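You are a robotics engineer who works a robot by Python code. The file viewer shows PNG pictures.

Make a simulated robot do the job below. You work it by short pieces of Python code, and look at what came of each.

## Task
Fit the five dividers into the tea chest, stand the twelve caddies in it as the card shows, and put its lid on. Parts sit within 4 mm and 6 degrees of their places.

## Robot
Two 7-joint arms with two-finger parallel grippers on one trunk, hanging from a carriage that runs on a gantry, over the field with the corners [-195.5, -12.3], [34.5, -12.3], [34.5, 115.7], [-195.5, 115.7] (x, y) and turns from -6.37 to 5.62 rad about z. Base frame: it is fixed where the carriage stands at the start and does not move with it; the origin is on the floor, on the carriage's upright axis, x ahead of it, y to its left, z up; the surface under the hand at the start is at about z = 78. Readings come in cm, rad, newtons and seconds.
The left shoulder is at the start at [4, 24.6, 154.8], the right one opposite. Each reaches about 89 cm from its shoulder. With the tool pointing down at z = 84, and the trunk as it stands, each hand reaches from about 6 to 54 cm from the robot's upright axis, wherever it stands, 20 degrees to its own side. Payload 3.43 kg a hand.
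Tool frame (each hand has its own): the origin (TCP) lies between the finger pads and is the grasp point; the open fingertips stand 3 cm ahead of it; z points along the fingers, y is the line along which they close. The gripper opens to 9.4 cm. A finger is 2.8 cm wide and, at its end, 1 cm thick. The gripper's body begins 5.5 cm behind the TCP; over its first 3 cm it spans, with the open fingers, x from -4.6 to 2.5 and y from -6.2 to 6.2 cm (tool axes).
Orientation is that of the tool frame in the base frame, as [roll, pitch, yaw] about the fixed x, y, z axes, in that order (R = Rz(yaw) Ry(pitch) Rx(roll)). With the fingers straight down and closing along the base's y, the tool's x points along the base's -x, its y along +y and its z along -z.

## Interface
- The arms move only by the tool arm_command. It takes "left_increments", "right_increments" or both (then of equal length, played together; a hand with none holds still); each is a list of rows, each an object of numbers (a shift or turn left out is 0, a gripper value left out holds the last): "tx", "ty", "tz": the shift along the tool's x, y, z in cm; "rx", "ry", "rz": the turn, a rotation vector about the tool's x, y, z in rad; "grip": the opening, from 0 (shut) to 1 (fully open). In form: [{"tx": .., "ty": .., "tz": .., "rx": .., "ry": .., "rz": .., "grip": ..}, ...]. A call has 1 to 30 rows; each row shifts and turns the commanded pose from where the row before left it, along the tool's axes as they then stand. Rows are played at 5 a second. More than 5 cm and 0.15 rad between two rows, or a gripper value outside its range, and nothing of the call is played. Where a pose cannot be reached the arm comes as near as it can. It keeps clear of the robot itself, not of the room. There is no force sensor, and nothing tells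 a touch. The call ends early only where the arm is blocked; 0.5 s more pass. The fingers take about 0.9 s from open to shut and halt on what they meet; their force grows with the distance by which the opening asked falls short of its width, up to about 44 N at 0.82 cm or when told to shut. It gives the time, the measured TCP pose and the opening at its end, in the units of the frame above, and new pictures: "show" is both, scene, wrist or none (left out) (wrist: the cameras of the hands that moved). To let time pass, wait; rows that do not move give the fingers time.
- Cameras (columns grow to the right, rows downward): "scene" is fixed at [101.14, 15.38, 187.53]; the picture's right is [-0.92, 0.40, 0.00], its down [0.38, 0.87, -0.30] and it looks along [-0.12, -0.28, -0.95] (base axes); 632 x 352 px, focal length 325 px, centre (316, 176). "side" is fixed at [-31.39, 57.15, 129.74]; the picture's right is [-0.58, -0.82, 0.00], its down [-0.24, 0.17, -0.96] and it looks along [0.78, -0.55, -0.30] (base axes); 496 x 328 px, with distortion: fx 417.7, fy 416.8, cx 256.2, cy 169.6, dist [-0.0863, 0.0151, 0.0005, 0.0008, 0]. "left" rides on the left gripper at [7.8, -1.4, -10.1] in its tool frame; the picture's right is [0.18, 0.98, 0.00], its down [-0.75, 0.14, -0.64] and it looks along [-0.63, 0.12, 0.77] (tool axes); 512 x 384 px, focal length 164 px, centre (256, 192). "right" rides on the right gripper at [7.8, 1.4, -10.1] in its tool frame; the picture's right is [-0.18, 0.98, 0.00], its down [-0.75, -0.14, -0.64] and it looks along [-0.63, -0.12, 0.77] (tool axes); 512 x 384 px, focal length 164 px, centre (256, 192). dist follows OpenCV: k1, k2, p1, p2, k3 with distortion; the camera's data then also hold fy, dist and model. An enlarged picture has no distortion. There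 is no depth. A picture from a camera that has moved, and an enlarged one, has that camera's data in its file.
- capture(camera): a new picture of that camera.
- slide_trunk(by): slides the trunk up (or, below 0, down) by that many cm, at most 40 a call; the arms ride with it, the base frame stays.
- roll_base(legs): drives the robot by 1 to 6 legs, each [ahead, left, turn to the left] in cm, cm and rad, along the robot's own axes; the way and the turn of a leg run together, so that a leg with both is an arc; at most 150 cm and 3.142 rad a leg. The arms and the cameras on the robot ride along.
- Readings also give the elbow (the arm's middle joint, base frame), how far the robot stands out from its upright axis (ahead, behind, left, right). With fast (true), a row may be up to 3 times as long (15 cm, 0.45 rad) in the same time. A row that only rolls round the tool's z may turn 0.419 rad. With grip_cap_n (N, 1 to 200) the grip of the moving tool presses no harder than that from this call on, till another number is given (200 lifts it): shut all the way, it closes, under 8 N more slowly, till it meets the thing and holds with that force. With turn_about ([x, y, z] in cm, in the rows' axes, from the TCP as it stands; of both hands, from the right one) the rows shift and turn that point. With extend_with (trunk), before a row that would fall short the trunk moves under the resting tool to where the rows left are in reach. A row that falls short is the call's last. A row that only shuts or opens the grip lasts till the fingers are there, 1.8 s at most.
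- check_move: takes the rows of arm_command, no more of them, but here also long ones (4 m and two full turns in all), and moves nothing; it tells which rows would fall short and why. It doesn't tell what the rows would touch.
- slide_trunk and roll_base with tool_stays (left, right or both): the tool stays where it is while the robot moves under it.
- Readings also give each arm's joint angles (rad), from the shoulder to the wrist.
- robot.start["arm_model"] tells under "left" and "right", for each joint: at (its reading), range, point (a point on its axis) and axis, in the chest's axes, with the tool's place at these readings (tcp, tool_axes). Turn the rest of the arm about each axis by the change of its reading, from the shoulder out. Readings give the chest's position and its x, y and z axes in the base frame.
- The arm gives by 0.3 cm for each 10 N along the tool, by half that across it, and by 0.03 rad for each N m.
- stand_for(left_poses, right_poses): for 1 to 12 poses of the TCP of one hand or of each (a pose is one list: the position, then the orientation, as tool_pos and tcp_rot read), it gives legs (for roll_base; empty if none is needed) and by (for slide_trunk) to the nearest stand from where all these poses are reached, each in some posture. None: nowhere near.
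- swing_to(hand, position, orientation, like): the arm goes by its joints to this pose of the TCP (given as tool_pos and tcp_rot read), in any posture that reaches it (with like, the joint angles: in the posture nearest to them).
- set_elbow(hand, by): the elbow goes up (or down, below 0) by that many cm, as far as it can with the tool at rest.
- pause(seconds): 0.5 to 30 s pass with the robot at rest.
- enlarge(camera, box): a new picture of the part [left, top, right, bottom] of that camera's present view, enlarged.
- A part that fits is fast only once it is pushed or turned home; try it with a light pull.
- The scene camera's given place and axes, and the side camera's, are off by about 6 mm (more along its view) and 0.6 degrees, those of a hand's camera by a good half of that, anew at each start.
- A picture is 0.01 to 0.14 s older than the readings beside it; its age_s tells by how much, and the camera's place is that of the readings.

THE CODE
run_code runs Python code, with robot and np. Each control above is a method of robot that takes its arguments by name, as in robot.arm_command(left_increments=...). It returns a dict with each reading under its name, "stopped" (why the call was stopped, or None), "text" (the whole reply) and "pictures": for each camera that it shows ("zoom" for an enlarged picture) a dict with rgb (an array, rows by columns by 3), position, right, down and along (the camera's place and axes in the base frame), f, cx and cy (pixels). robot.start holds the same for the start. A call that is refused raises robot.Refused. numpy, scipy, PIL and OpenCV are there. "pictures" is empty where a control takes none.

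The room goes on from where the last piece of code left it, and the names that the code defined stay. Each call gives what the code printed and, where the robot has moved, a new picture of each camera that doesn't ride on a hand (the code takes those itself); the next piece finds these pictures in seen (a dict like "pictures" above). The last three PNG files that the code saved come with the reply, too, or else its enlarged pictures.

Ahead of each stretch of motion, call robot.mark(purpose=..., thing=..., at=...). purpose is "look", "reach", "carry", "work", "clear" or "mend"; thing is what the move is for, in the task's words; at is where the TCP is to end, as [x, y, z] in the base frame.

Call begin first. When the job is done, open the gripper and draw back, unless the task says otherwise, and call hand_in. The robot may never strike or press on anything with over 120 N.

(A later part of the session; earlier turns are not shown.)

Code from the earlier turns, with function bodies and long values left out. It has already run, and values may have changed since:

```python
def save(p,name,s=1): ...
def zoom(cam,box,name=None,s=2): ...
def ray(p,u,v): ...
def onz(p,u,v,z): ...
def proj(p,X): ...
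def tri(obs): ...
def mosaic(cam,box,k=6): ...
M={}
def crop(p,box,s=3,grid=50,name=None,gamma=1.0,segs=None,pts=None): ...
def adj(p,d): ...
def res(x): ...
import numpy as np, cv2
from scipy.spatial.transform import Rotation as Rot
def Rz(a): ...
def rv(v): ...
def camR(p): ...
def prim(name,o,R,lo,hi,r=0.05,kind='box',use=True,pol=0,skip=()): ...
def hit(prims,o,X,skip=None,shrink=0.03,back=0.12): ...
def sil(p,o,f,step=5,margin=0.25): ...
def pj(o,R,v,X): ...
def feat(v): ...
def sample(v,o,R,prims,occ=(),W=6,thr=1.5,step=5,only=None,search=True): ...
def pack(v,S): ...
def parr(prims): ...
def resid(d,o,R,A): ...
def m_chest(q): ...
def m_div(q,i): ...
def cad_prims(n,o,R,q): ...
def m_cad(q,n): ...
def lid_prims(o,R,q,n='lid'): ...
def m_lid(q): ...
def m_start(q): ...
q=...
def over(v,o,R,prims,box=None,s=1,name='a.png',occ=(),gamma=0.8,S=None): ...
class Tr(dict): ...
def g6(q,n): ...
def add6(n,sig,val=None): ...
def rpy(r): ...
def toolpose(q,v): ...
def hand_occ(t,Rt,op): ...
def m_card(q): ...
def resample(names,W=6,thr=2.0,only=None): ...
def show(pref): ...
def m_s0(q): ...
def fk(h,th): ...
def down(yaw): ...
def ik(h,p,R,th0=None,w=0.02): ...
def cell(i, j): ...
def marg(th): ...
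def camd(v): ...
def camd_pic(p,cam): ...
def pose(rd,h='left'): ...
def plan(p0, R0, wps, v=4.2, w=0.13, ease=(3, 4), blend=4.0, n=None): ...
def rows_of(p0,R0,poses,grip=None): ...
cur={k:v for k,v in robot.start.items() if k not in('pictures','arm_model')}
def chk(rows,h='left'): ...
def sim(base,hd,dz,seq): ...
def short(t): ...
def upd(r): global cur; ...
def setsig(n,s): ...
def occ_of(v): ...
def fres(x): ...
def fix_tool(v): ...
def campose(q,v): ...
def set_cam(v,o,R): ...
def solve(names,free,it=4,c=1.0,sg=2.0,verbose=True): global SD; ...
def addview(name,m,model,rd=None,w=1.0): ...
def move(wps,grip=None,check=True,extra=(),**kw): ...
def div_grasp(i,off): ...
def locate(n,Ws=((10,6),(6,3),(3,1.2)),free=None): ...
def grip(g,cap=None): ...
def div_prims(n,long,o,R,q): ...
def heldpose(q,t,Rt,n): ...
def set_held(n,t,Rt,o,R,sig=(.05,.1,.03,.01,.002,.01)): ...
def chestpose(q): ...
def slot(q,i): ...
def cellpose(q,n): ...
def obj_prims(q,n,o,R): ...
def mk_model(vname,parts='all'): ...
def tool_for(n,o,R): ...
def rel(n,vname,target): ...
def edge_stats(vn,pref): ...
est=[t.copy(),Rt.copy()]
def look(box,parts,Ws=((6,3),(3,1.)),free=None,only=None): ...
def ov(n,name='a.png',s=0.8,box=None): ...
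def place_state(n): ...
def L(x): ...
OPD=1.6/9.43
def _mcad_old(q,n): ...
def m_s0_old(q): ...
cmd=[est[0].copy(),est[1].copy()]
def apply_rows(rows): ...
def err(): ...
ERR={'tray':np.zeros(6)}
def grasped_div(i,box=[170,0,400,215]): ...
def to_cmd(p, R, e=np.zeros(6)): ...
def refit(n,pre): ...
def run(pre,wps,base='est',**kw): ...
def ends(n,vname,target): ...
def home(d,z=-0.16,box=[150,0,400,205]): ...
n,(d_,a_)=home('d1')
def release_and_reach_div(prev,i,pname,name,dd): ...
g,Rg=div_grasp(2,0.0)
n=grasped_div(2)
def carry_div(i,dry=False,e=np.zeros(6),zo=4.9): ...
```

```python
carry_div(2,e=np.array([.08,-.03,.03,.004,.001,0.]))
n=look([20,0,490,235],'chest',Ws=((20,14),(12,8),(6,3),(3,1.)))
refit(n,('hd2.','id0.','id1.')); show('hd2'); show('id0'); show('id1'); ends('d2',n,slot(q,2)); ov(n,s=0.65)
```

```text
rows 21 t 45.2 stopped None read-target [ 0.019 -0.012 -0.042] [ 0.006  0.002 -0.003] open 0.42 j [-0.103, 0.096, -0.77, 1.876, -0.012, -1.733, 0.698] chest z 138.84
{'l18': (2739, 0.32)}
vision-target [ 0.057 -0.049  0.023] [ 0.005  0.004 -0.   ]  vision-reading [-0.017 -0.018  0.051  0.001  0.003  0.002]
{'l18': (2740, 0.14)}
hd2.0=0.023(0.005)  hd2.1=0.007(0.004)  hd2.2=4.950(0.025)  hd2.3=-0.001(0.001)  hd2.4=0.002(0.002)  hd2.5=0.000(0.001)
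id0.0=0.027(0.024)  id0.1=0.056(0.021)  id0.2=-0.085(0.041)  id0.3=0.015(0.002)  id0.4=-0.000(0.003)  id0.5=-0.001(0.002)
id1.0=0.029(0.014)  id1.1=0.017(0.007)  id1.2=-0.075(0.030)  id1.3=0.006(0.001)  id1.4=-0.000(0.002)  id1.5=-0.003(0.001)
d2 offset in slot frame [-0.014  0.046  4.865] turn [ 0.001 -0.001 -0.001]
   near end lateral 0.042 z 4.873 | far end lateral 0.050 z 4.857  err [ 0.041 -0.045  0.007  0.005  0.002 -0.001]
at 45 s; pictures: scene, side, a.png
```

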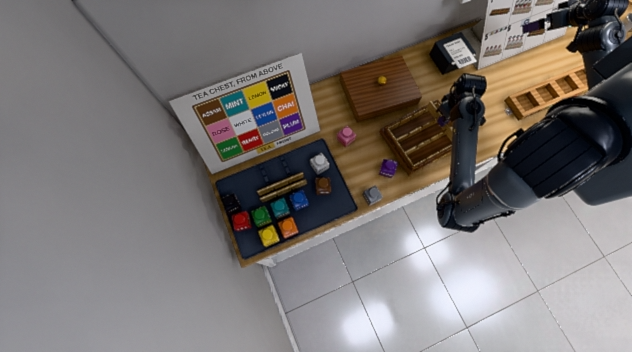

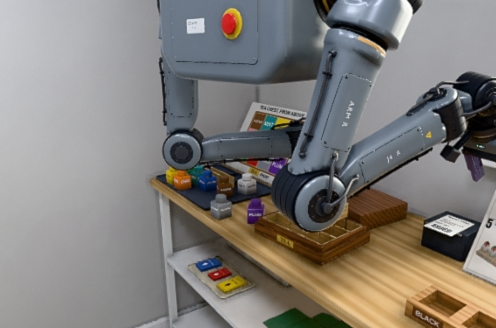

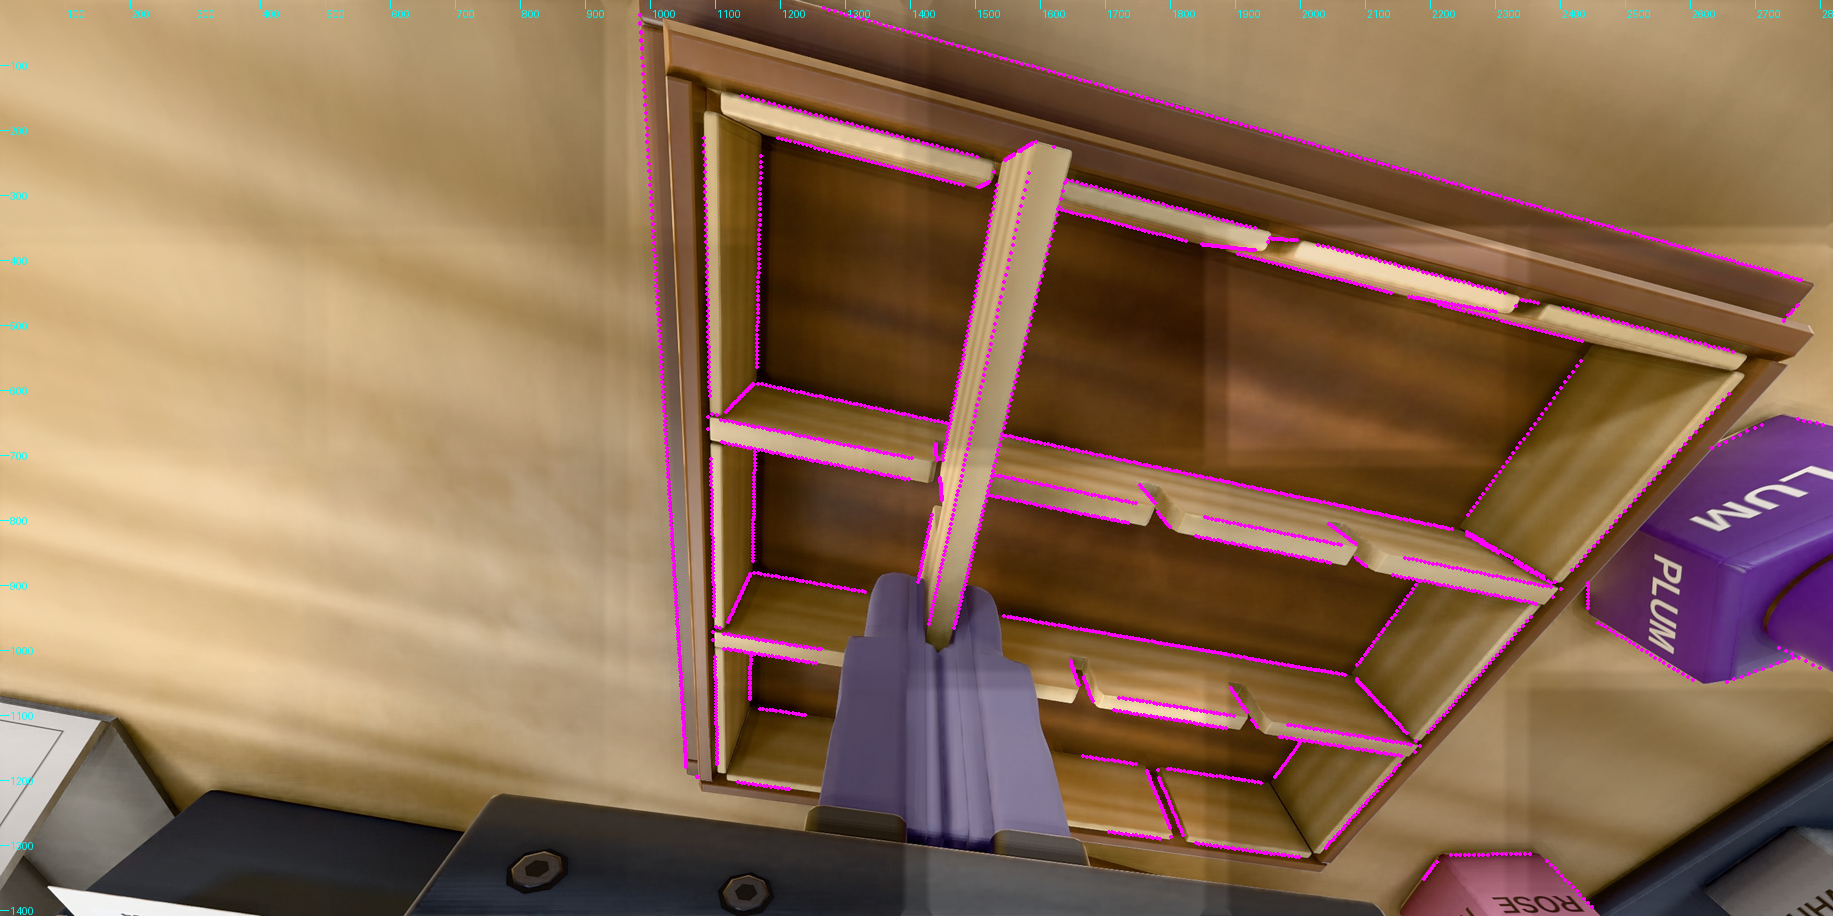

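```python
def enter(d,lat=0.012,z0=4.5,z1=3.55,box=[150,0,400,205]):
    i=int(d[1]); o,R=slot(q,i); pg,Rg=tool_for(d,o+R[:,1]*lat,R)
    run([],[(pg+[0,0,z0],Rg),(pg+[0,0,z1],Rg)],v=0.35,ease=(0,1),check=False,blend=0.05)
    n=look(box,'chest',free=lambda k:k.startswith('h'+d+'.')); r_=ends(d,n,slot(q,i)); return n,r_
n,(d_,a_)=enter('d2'); ov(n,s=0.6)
```

```text
rows 5 t 46.4 stopped None read-target [-0.037  0.122 -0.054] [ 0.002  0.001 -0.003] open 0.42 j [-0.105, 0.099, -0.77, 1.845, -0.01, -1.702, 0.7] chest z 138.84
{'l19': (2181, 0.13)}
vision-target [-0.036 -0.002  0.123] [ 0.002  0.001 -0.   ]  vision-reading [-0.063 -0.097  0.093  0.     0.     0.001]
d2 offset in slot frame [0.009 0.052 3.676] turn [ 0.001 -0.002 -0.   ]
   near end lateral 0.049 z 3.690 | far end lateral 0.056 z 3.661  err [ 0.002 -0.041  0.13   0.007  0.003 -0.001]
at 46 s; pictures: scene, side, a.png
```

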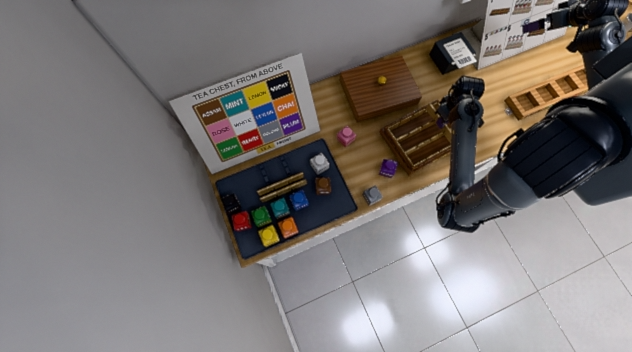

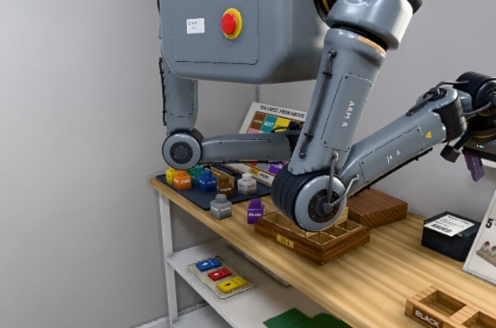

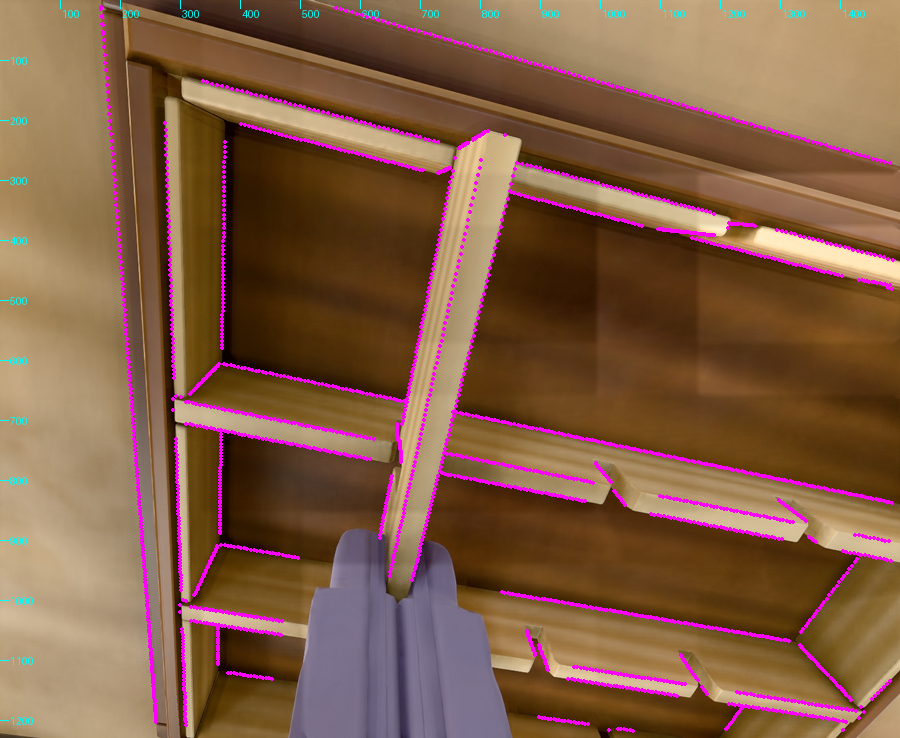

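```python
crop(M[n],[660,170,960,400],4,name='a.png',gamma=0.7,grid=50)
crop(M[n],[560,620,860,900],4,name='b.png',gamma=0.7,grid=50)
m=mosaic('scene',[400,95,470,150]); save(m,'c.png',2)
```

```text
at 46 s; pictures: a.png, b.png, c.png
```

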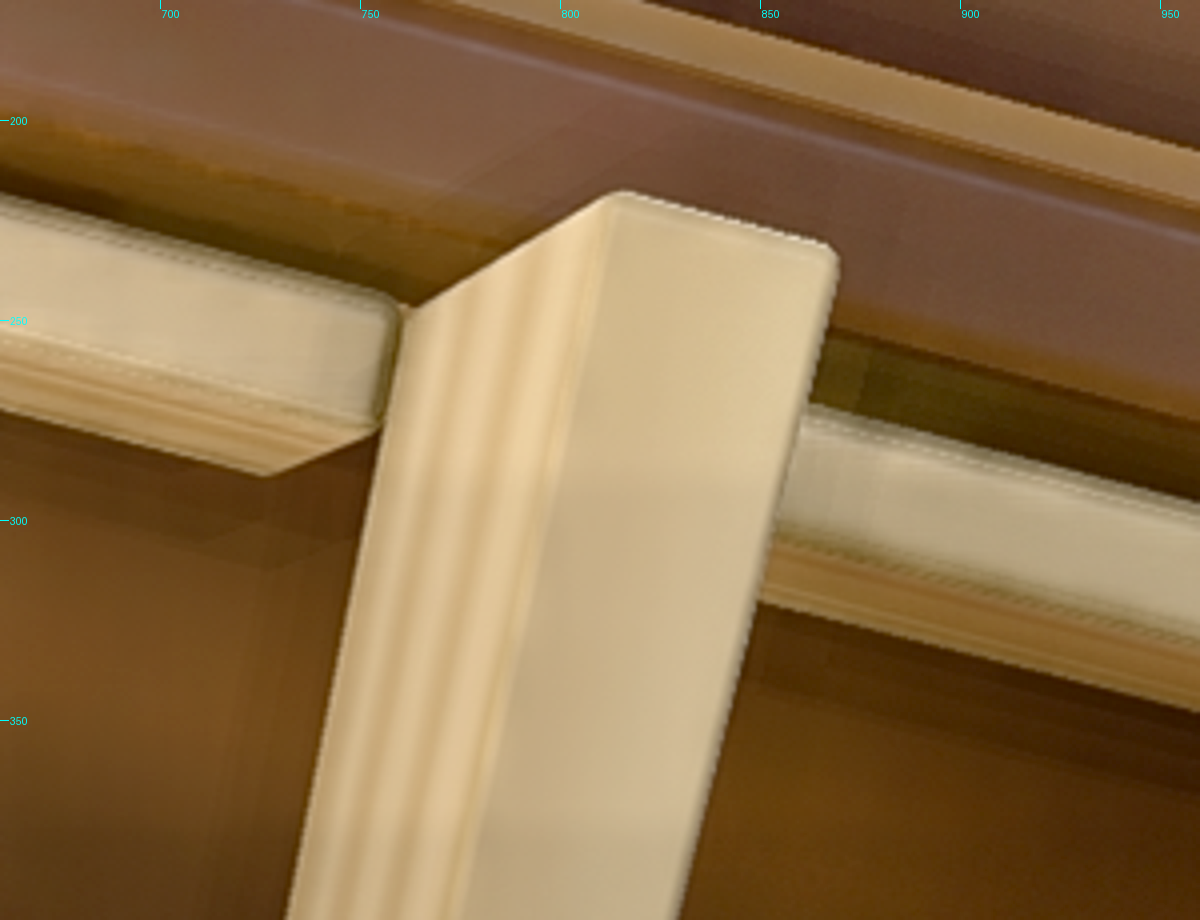

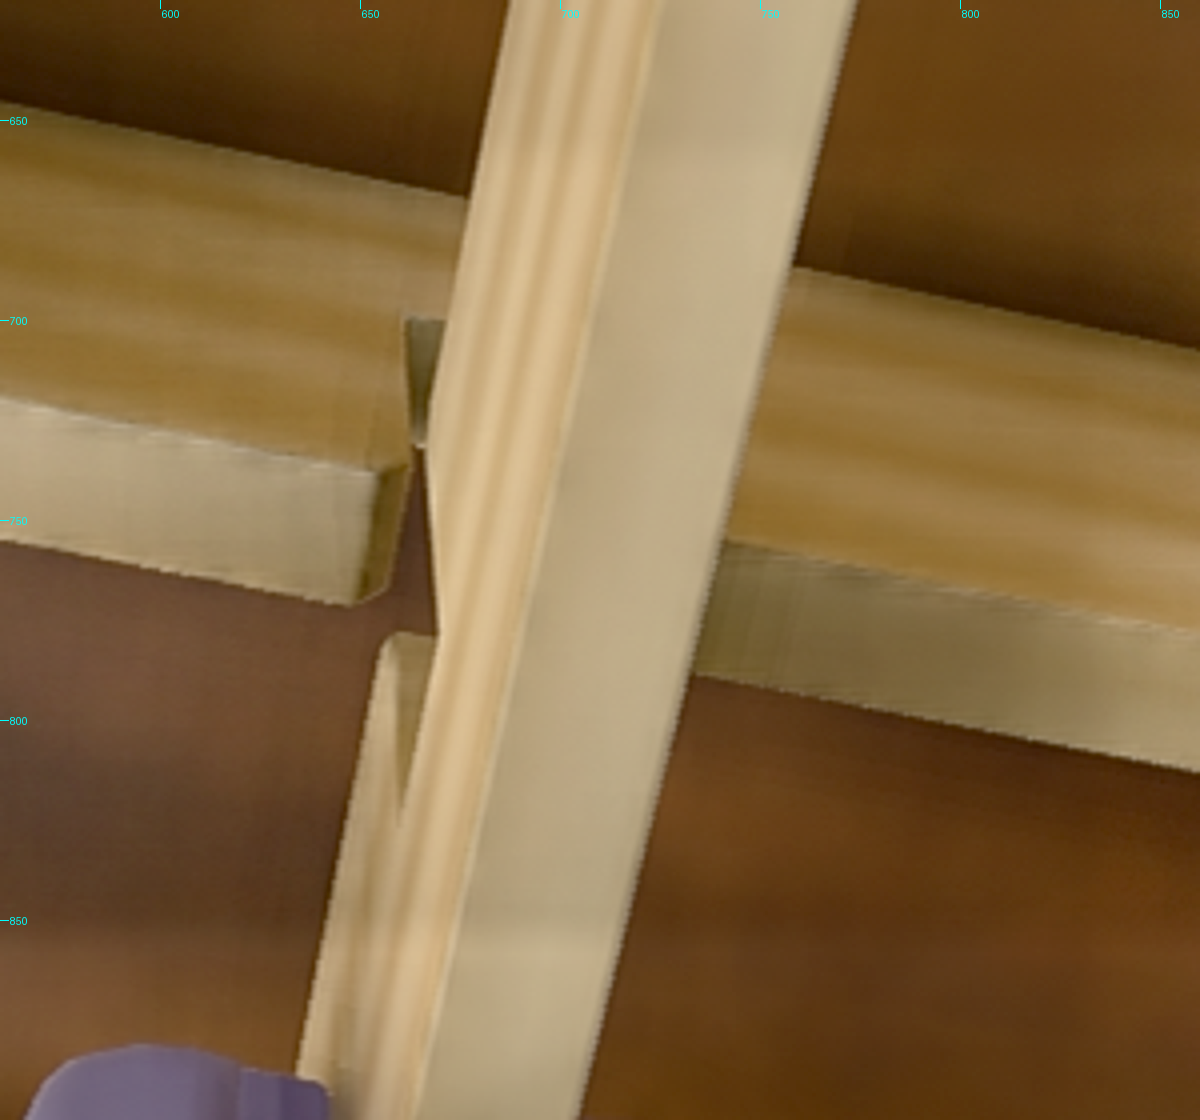

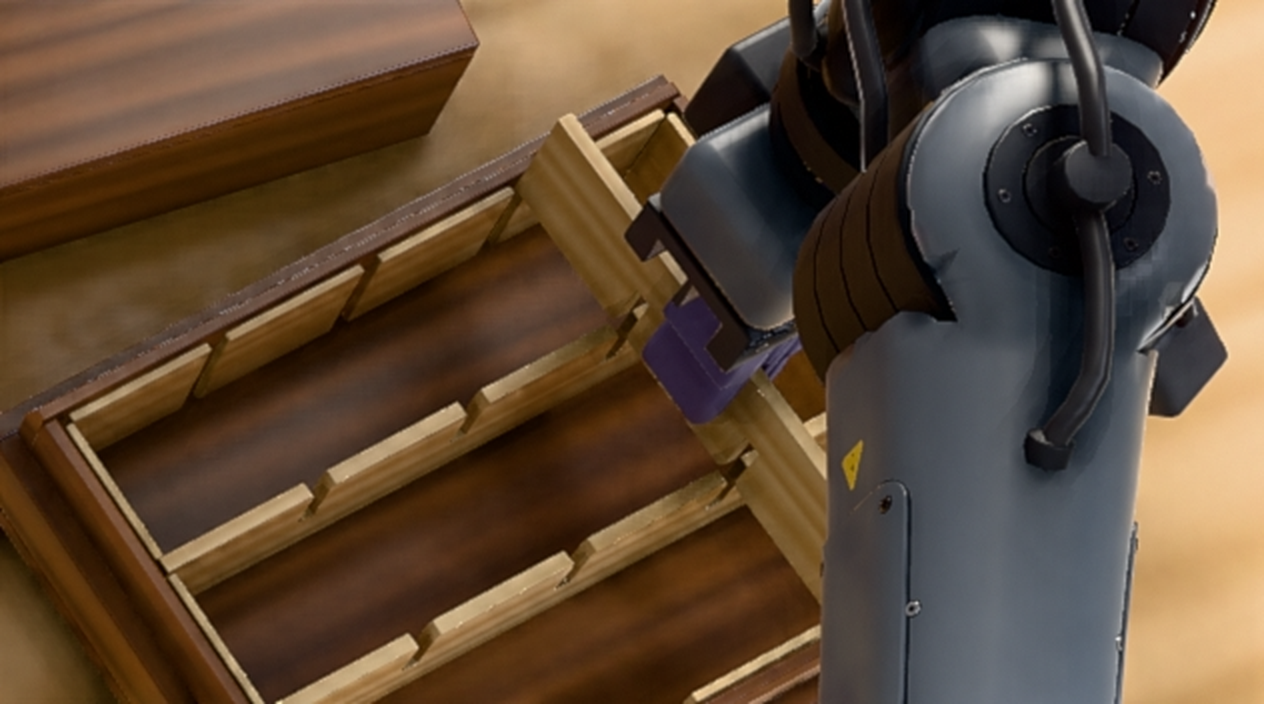

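```python
o,R=slot(q,2); pg,Rg=tool_for('d2',o+R[:,1]*0.008,R)
run([],[(pg+[0,0,3.6],est[1]),(pg+[0,0,2.85],est[1])],v=0.35,ease=(0,0),check=False,blend=0.02)
n=look([150,0,400,205],'chest',free=lambda k:k.startswith('hd2.')); d_,a_=ends('d2',n,slot(q,2))
if d_[2]<3.05 and abs(a_[1])<0.01:
    n,(d_,a_)=home('d2')
ov(n,s=0.6)
```

```text
rows 3 t 47.2 stopped None read-target [ 0.119  0.061 -0.142] [-0.    -0.    -0.003] open 0.42 j [-0.105, 0.099, -0.77, 1.82, -0.01, -1.676, 0.698] chest z 138.84
{'l20': (2147, 0.15)}
vision-target [-0.022 -0.018 -0.096] [-0.  0. -0.]  vision-reading [-0.102 -0.064  0.04   0.001  0.     0.001]
d2 offset in slot frame [-0.008  0.036  2.755] turn [ 0.001 -0.002 -0.001]
   near end lateral 0.032 z 2.769 | far end lateral 0.041 z 2.741  err [-0.023 -0.054  0.034  0.006  0.004 -0.001]
rows 5 t 48.5 stopped None read-target [0.059 0.03  0.039] [-0.    -0.    -0.001] open 0.42 j [-0.103, 0.101, -0.771, 1.74, -0.007, -1.595, 0.698] chest z 138.84
{'l21': (1835, 0.26)}
vision-target [ 0.006 -0.02   0.041] [0.    0.001 0.001]  vision-reading [-0.095 -0.086  0.061  0.001  0.002  0.001]
hd2.0=0.038(0.011)  hd2.1=0.006(0.005)  hd2.2=4.931(0.027)  hd2.3=-0.003(0.001)  hd2.4=0.002(0.002)  hd2.5=0.001(0.001)
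d2 offset in slot frame [ 0.001  0.003 -0.103] turn [-0.    -0.002  0.   ]
   near end lateral 0.006 z -0.091 | far end lateral 0.000 z -0.115  err [-0.027 -0.055  0.076  0.007  0.005 -0.   ]
at 49 s; pictures: scene, side, a.png
```

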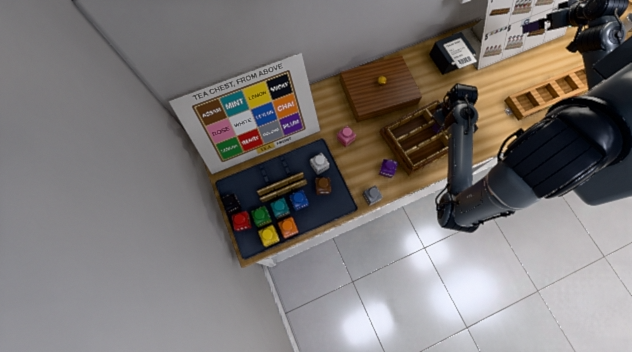

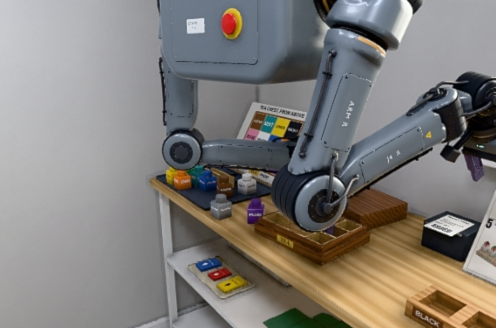

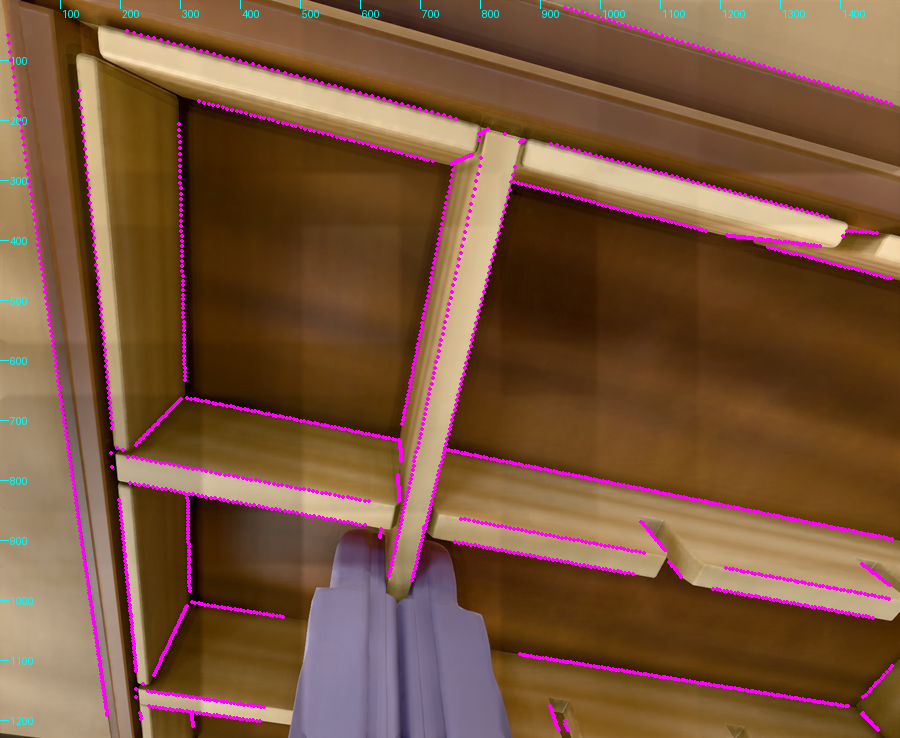

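```python
ERR['tray']=np.array([0.02,-0.11,-0.04,0.002,0,-0.002])
n=release_and_reach_div('d2',3,'first short divider','second short divider',d_)
```

```text
t 49.3 open 1.6 None
rows 21 t 53.8 stopped None read-target [-0.02  -0.238 -0.04 ] [ 0.003 -0.002 -0.007] open 1.6 j [0.318, 0.225, 0.665, 1.101, 0.311, -1.484, 0.391] chest z 138.84
{'l22': (1007, 0.39)}
vision-target [-0.043 -0.187  0.017] [ 0.007 -0.001 -0.004]  vision-reading [0.011 0.02  0.065 0.003 0.001 0.001]
from grasp [-0.063 -0.077  0.057] err [-0.043 -0.188  0.017  0.007 -0.001 -0.004]
at 54 s; pictures: scene, side, a.png
```

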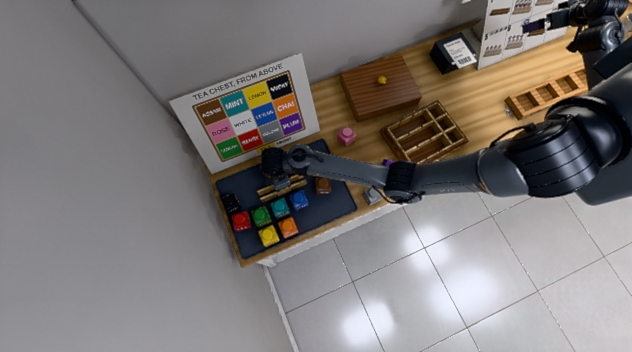

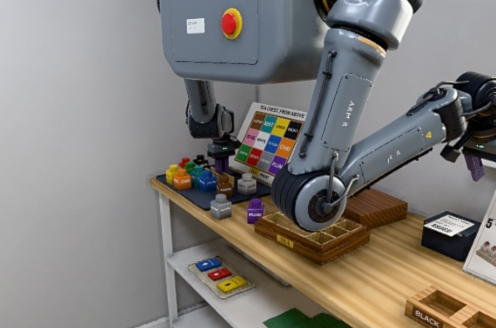

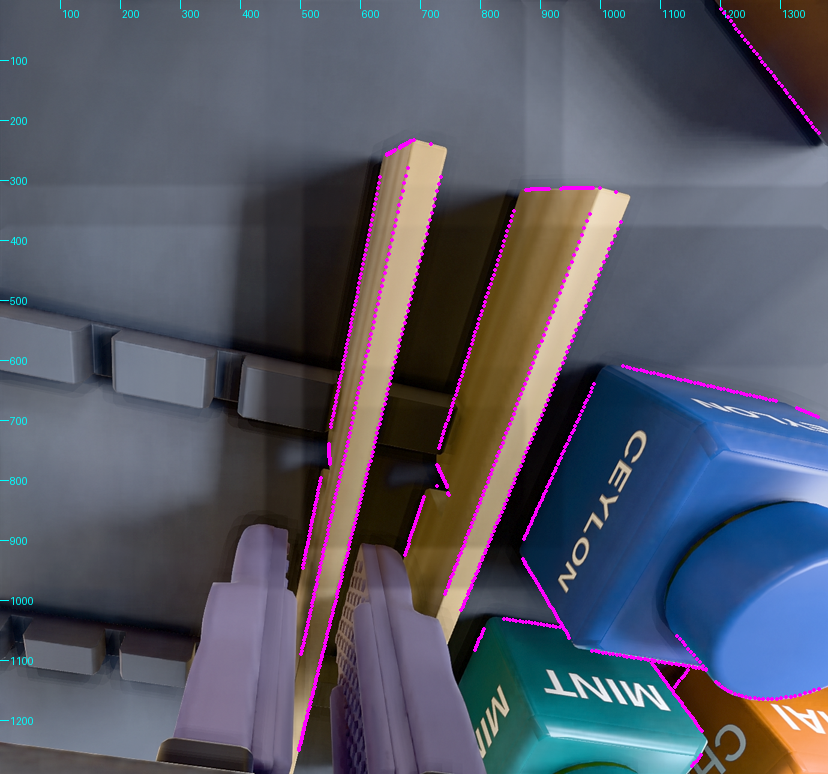

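```python
def close_div(i):
    g,Rg=div_grasp(i,0.0)
    if abs(g[1]-est[0][1])>0.05: run([],[(np.array([est[0][0],g[1],est[0][2]]),est[1])],n=1,check=False,post=[{'grip':0}])
    else: grip(0)
    n=grasped_div(i); print('err',err()); assert 0.3<cur['left_opening']<0.55; return n
n=close_div(3)
carry_div(3,e=np.array([.02,-.045,.02,.005,.002,-.001]))
n=look([60,0,470,225],'chest',Ws=((12,8),(6,3),(3,1.)))
refit(n,('hd3.','id0.','id1.','id2.')); show('hd3'); show('id0'); show('id1'); show('id2'); d_,a_=ends('d3',n,slot(q,3)); ov(n,s=0.6)
```

```text
rows 2 t 54.7 stopped None read-target [-0.106  0.002  0.013] [-0.004 -0.001 -0.002] open 0.41 j [0.316, 0.225, 0.667, 1.101, 0.309, -1.48, 0.389] chest z 138.84
{'l23': (639, 0.3)}
vision-target [ 0.014  0.01  -0.092] [-0.001 -0.     0.001]  vision-reading [ 0.046  0.    -0.012  0.003  0.001  0.001]
expected [-0.044 -0.027  4.962  0.003  0.001 -0.001]
hd3.0=-0.041(0.005)  hd3.1=0.003(0.005)  hd3.2=4.944(0.025)  hd3.3=0.003(0.001)  hd3.4=0.001(0.002)  hd3.5=-0.000(0.001)
err [-0.029 -0.177 -0.076  0.005 -0.001 -0.003]
rows 20 t 59.0 stopped None read-target [-0.038  0.1    0.092] [0.001 0.002 0.001] open 0.41 j [-0.199, 0.14, -0.621, 1.972, -0.038, -1.724, 0.592] chest z 138.7
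{'l24': (2980, 0.2)}
vision-target [-0.054 -0.002  0.089] [-0.     0.003  0.002]  vision-reading [-0.014 -0.127  0.011 -0.001  0.001  0.001]
{'l24': (2955, 0.13)}
hd3.0=-0.048(0.005)  hd3.1=0.008(0.004)  hd3.2=4.951(0.025)  hd3.3=-0.000(0.001)  hd3.4=0.001(0.002)  hd3.5=0.000(0.001)
id0.0=0.021(0.025)  id0.1=0.030(0.028)  id0.2=-0.044(0.055)  id0.3=0.017(0.003)  id0.4=0.001(0.004)  id0.5=-0.002(0.002)
id1.0=0.015(0.014)  id1.1=0.014(0.009)  id1.2=-0.055(0.037)  id1.3=0.007(0.001)  id1.4=-0.002(0.003)  id1.5=-0.004(0.001)
id2.0=0.021(0.015)  id2.1=0.025(0.009)  id2.2=-0.082(0.045)  id2.3=0.005(0.001)  id2.4=-0.001(0.004)  id2.5=-0.000(0.001)
d3 offset in slot frame [0.016 0.084 4.961] turn [0.002 0.005 0.003]
   near end lateral 0.112 z 4.919 | far end lateral 0.056 z 5.003  err [-0.066 -0.003  0.088 -0.     0.002  0.002]
at 59 s; pictures: scene, side, a.png
```

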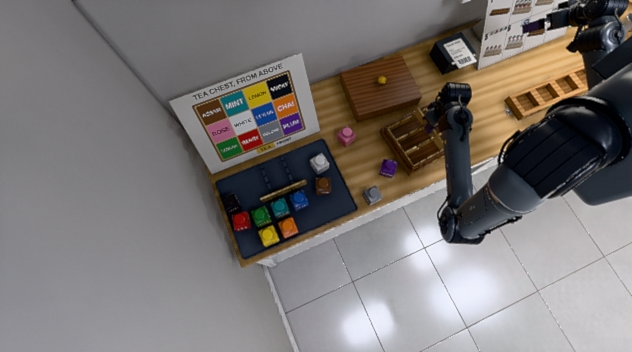

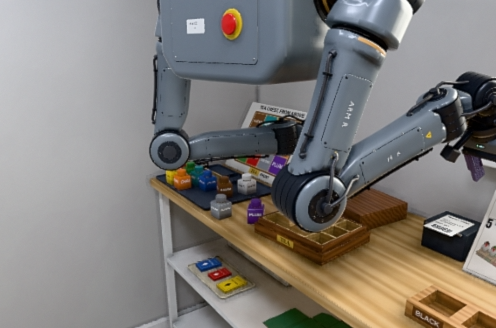

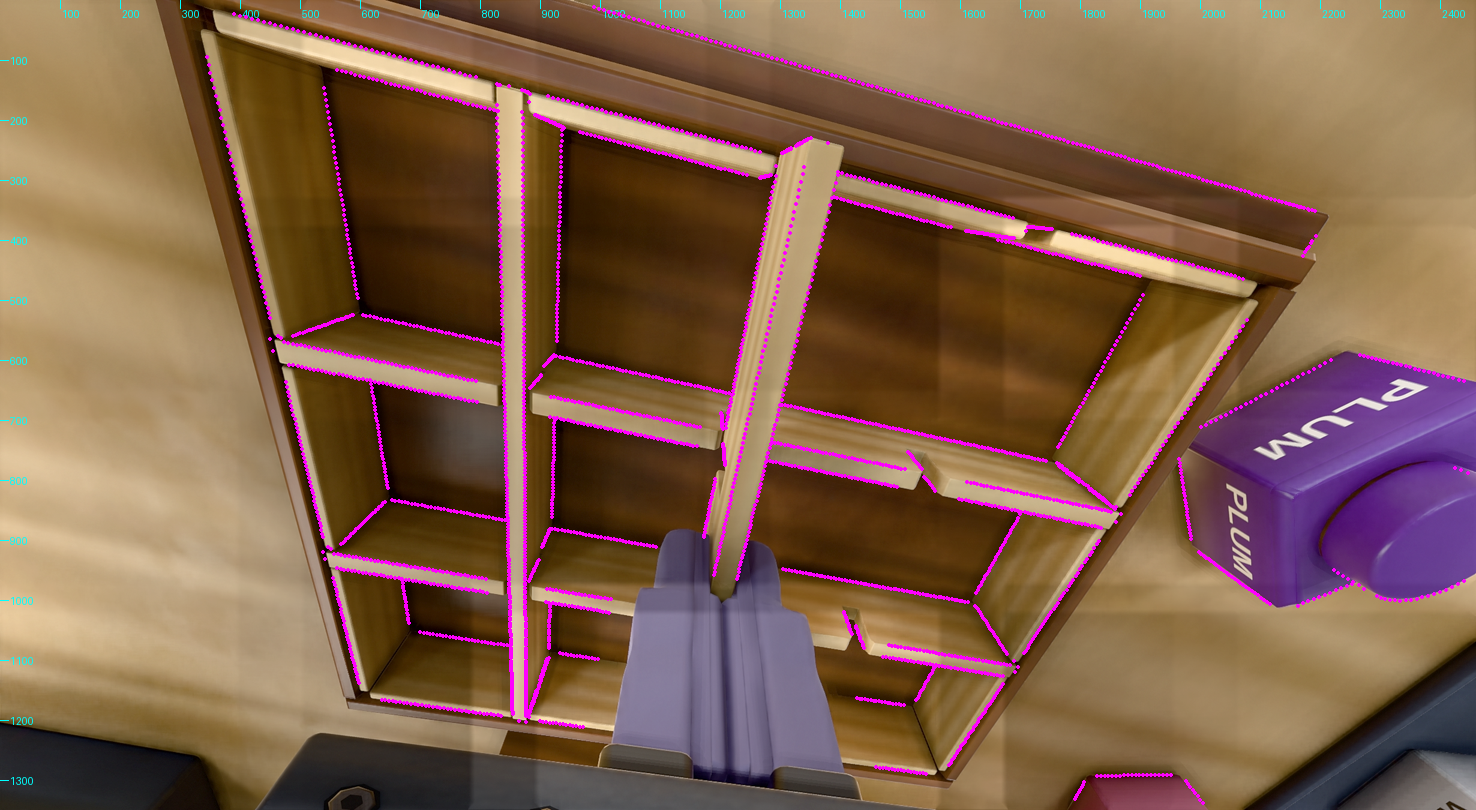

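```python
def aim(d,o,R,gyaw=0.8,gtilt=0.0):
    # tool pose that puts the held part's foot at o, turning the hand only by a share of the angle error
    _,Rg=tool_for(d,o,R); a=Rot.from_matrix(Rg@est[1].T).as_rotvec(); Rt=rv(a*[gtilt,gtilt,gyaw])@est[1]
    return o-Rt@g6(q,'h'+d)[:3],Rt
def enter(d,lat=0.008,z0=4.5,z1=3.45,box=[150,0,400,205],gtilt=0.0):
    i=int(d[1]); o,R=slot(q,i); pg,Rg=aim(d,o+R[:,1]*lat,R,gtilt=gtilt)
    run([],[(pg+[0,0,z0],Rg),(pg+[0,0,z1],Rg)],v=0.35,ease=(0,1),check=False,blend=0.05)
    n=look(box,'chest',free=lambda k:k.startswith('h'+d+'.')); r_=ends(d,n,slot(q,i)); return n,r_
n,(d_,a_)=enter('d3')
if d_[2]+abs(a_[1])*8.3<3.66: n,(d_,a_)=home('d3')
ov(n,s=0.6)
```

```text
rows 5 t 60.5 stopped None read-target [0.101 0.113 0.026] [ 0.     0.001 -0.007] open 0.41 j [-0.201, 0.141, -0.618, 1.932, -0.042, -1.681, 0.583] chest z 138.7
{'l25': (2587, 0.14)}
vision-target [ 0.009 -0.026 -0.009] [ 0.     0.    -0.006]  vision-reading [-0.118 -0.119  0.06  -0.     0.     0.   ]
d3 offset in slot frame [-0.025  0.003  3.442] turn [ 0.002  0.005 -0.005]
   near end lateral -0.039 z 3.403 | far end lateral 0.045 z 3.482  err [-0.061 -0.029  0.079  0.     0.003 -0.003]
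rows 6 t 61.9 stopped None read-target [0.068 0.069 0.027] [-0.002  0.001 -0.004] open 0.41 j [-0.195, 0.143, -0.621, 1.831, -0.038, -1.585, 0.583] chest z 138.71
{'l26': (2047, 0.3)}
vision-target [0.003 0.005 0.049] [-0.001  0.002 -0.002]  vision-reading [-0.115 -0.095  0.028  0.     0.001  0.001]
hd3.0=-0.047(0.008)  hd3.1=0.007(0.005)  hd3.2=4.950(0.026)  hd3.3=-0.002(0.001)  hd3.4=0.002(0.002)  hd3.5=0.000(0.001)
d3 offset in slot frame [-0.006  0.013 -0.112] turn [ 0.001  0.002 -0.005]
   near end lateral -0.026 z -0.131 | far end lateral 0.053 z -0.093  err [-0.068 -0.023  0.128 -0.     0.005 -0.006]
at 62 s; pictures: scene, side, a.png
```

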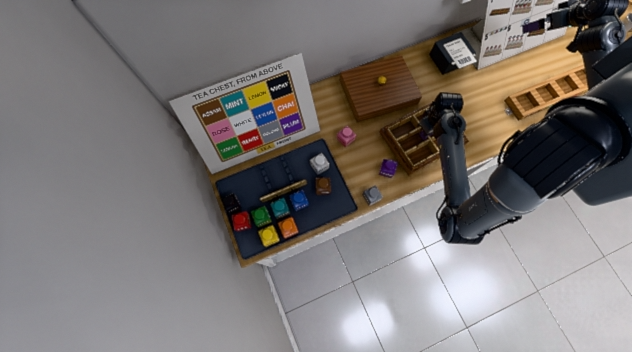

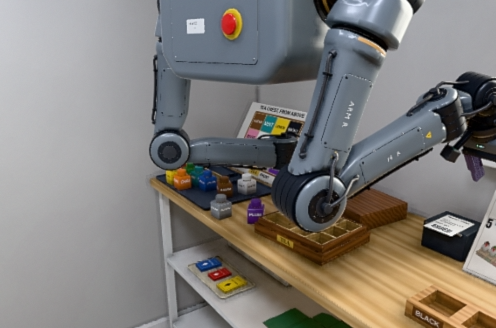

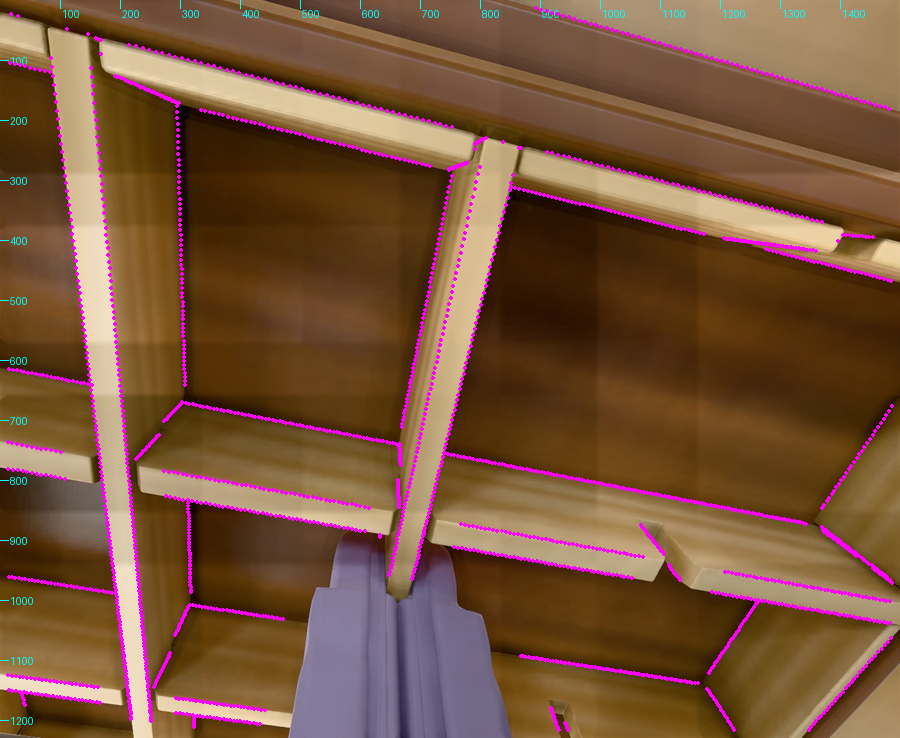

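```python
ERR['tray']=np.array([-0.02,-0.17,-0.02,0.003,0,-0.003])
n=release_and_reach_div('d3',4,'second short divider','third short divider',d_)
```

```text
t 62.9 open 1.59 None
rows 20 t 67.3 stopped None read-target [-0.156 -0.099  0.13 ] [ 0.     0.002 -0.003] open 1.59 j [0.258, 0.204, 0.716, 1.189, 0.312, -1.511, 0.349] chest z 138.7
{'l27': (826, 0.49)}
vision-target [-0.062 -0.148  0.069] [ 0.005 -0.001 -0.003]  vision-reading [ 0.058 -0.044 -0.022  0.004 -0.001  0.   ]
from grasp [-0.042  0.022  0.089] err [-0.062 -0.147  0.068  0.005 -0.001 -0.003]
at 67 s; pictures: scene, side, a.png
```

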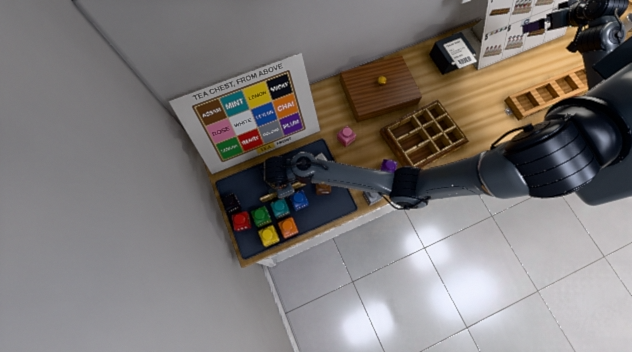

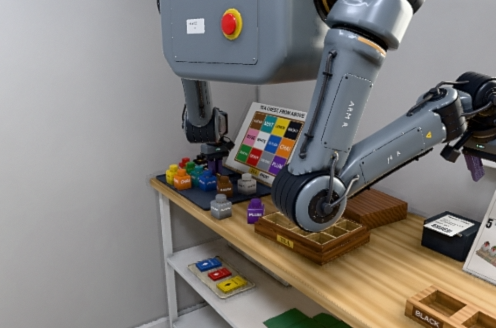

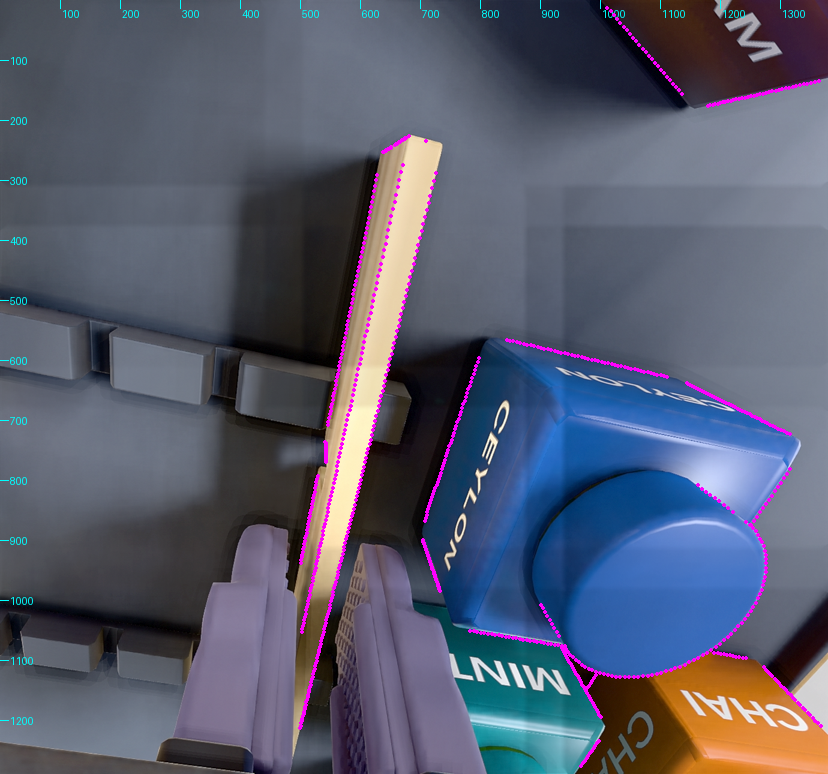

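```python
n=close_div(4)
carry_div(4,e=np.array([-.06,-.02,.08,.002,.003,-.002]))
n=look([60,0,470,225],'chest',Ws=((12,8),(6,3),(3,1.)))
refit(n,('hd4.','id0.','id1.','id2.','id3.')); show('hd4'); show('id0'); show('id1'); show('id3'); d_,a_=ends('d4',n,slot(q,4)); ov(n,s=0.6)
```

```text
t 68.0 open 0.43 None
{'l28': (468, 0.63)}
vision-target [ 0.021  0.034 -0.01 ] [-0.004  0.001 -0.001]  vision-reading [ 0.059 -0.023 -0.022  0.    -0.    -0.   ]
expected [-0.021 -0.048  5.076 -0.002 -0.    -0.   ]
hd4.0=-0.006(0.005)  hd4.1=-0.007(0.005)  hd4.2=5.069(0.025)  hd4.3=0.006(0.001)  hd4.4=-0.000(0.002)  hd4.5=0.001(0.001)
err [-0.04  -0.113  0.059  0.001  0.    -0.003]
rows 20 t 72.3 stopped None read-target [ 0.055 -0.186  0.077] [ 0.005  0.002 -0.003] open 0.42 j [-0.286, 0.12, -0.428, 2.028, -0.075, -1.721, 0.435] chest z 138.75
{'l29': (3168, 0.28)}
vision-target [-0.022 -0.104  0.085] [0.005 0.002 0.   ]  vision-reading [-0.095  0.035  0.031 -0.     0.001  0.002]
{'l29': (3129, 0.14)}
hd4.0=-0.012(0.005)  hd4.1=0.005(0.004)  hd4.2=5.072(0.025)  hd4.3=-0.000(0.001)  hd4.4=-0.000(0.002)  hd4.5=0.000(0.001)
id0.0=0.001(0.049)  id0.1=0.026(0.031)  id0.2=-0.033(0.062)  id0.3=0.016(0.003)  id0.4=0.000(0.004)  id0.5=-0.002(0.002)
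id1.0=0.007(0.014)  id1.1=-0.005(0.013)  id1.2=0.040(0.061)  id1.3=0.007(0.001)  id1.4=0.001(0.004)  id1.5=-0.003(0.001)
id3.0=0.011(0.020)  id3.1=0.023(0.011)  id3.2=-0.072(0.048)  id3.3=0.004(0.002)  id3.4=-0.001(0.004)  id3.5=0.004(0.001)
d4 offset in slot frame [-0.079 -0.042  4.9  ] turn [-0.    -0.003  0.003]
   near end lateral -0.021 z 4.925 | far end lateral -0.064 z 4.876  err [-0.015 -0.105  0.083  0.005  0.002  0.001]
at 72 s; pictures: scene, side, a.png
```

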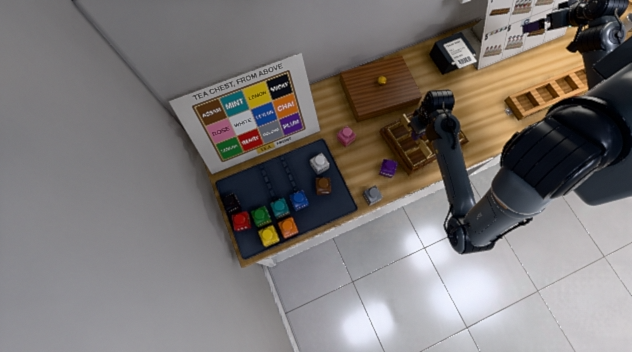

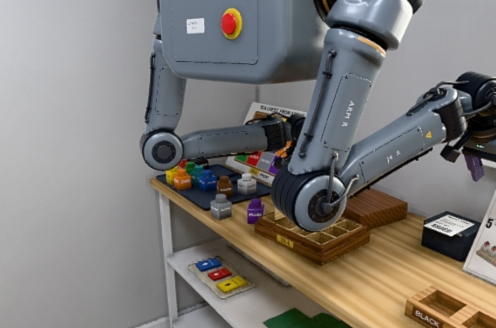

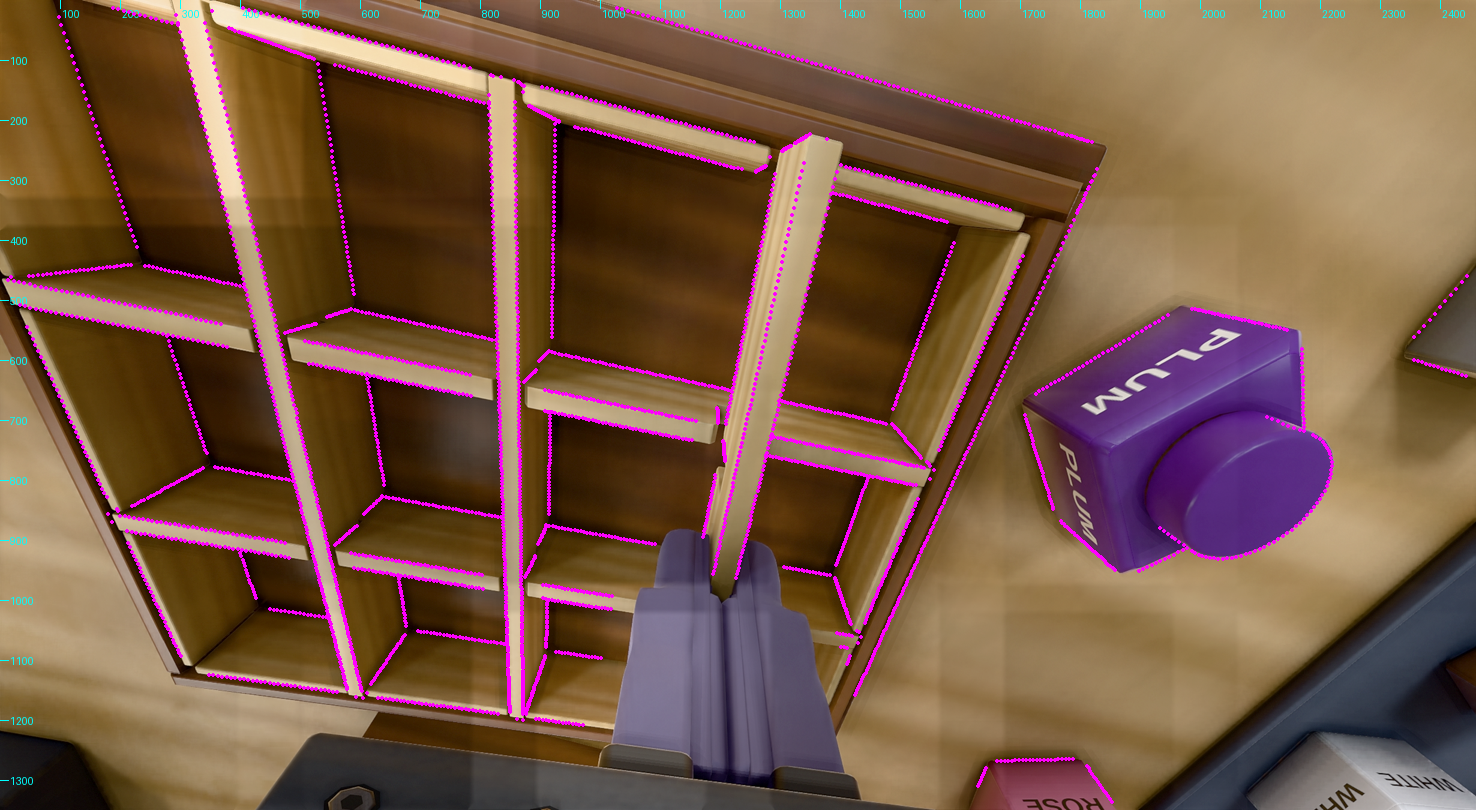

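```python
def enter(d,lat=0.005,z0=4.5,z1=3.45,box=[150,0,400,205],gtilt=0.0,gyaw=0.8):
    i=int(d[1]); o,R=slot(q,i); pg,Rg=aim(d,o+R[:,1]*lat,R,gyaw=gyaw,gtilt=gtilt)
    run([],[(pg+[0,0,z0],Rg),(pg+[0,0,z1],Rg)],v=0.35,ease=(0,1),check=False,blend=0.05)
    n=look(box,'chest',free=lambda k:k.startswith('h'+d+'.')); r_=ends(d,n,slot(q,i)); return n,r_
n,(d_,a_)=enter('d4',gyaw=0.2)
if d_[2]+abs(a_[1])*8.3<3.66: n,(d_,a_)=home('d4')
ov(n,s=0.6)
```

```text
rows 5 t 73.7 stopped None read-target [ 0.014 -0.096  0.064] [-0.    -0.001 -0.003] open 0.42 j [-0.286, 0.126, -0.433, 1.99, -0.075, -1.681, 0.44] chest z 138.75
{'l30': (2217, 0.41)}
vision-target [ 0.011 -0.044  0.033] [-0.001  0.001  0.002]  vision-reading [-0.056  0.012  0.004 -0.001  0.002  0.004]
d4 offset in slot frame [-0.051  0.001  3.482] turn [ 0.    -0.002  0.003]
   near end lateral 0.029 z 3.496 | far end lateral -0.028 z 3.468  err [-0.007 -0.142  0.117  0.004  0.003  0.002]
rows 6 t 75.0 stopped None read-target [-0.001  0.189 -0.007] [-0.001 -0.001 -0.   ] open 0.42 j [-0.281, 0.136, -0.44, 1.89, -0.07, -1.58, 0.447] chest z 138.79
{'l31': (1750, 0.53)}
vision-target [ 0.017 -0.017  0.056] [-0.     0.001  0.002]  vision-reading [-0.003 -0.119  0.102  0.001  0.002  0.002]
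hd4.0=-0.012(0.013)  hd4.1=0.007(0.005)  hd4.2=5.067(0.026)  hd4.3=-0.002(0.001)  hd4.4=0.000(0.002)  hd4.5=0.001(0.001)
d4 offset in slot frame [-0.015 -0.011 -0.099] turn [-0.001 -0.002  0.004]
   near end lateral 0.023 z -0.085 | far end lateral -0.045 z -0.113  err [-0.001 -0.146  0.173  0.004  0.004  0.005]
at 75 s; pictures: scene, side, a.png
```

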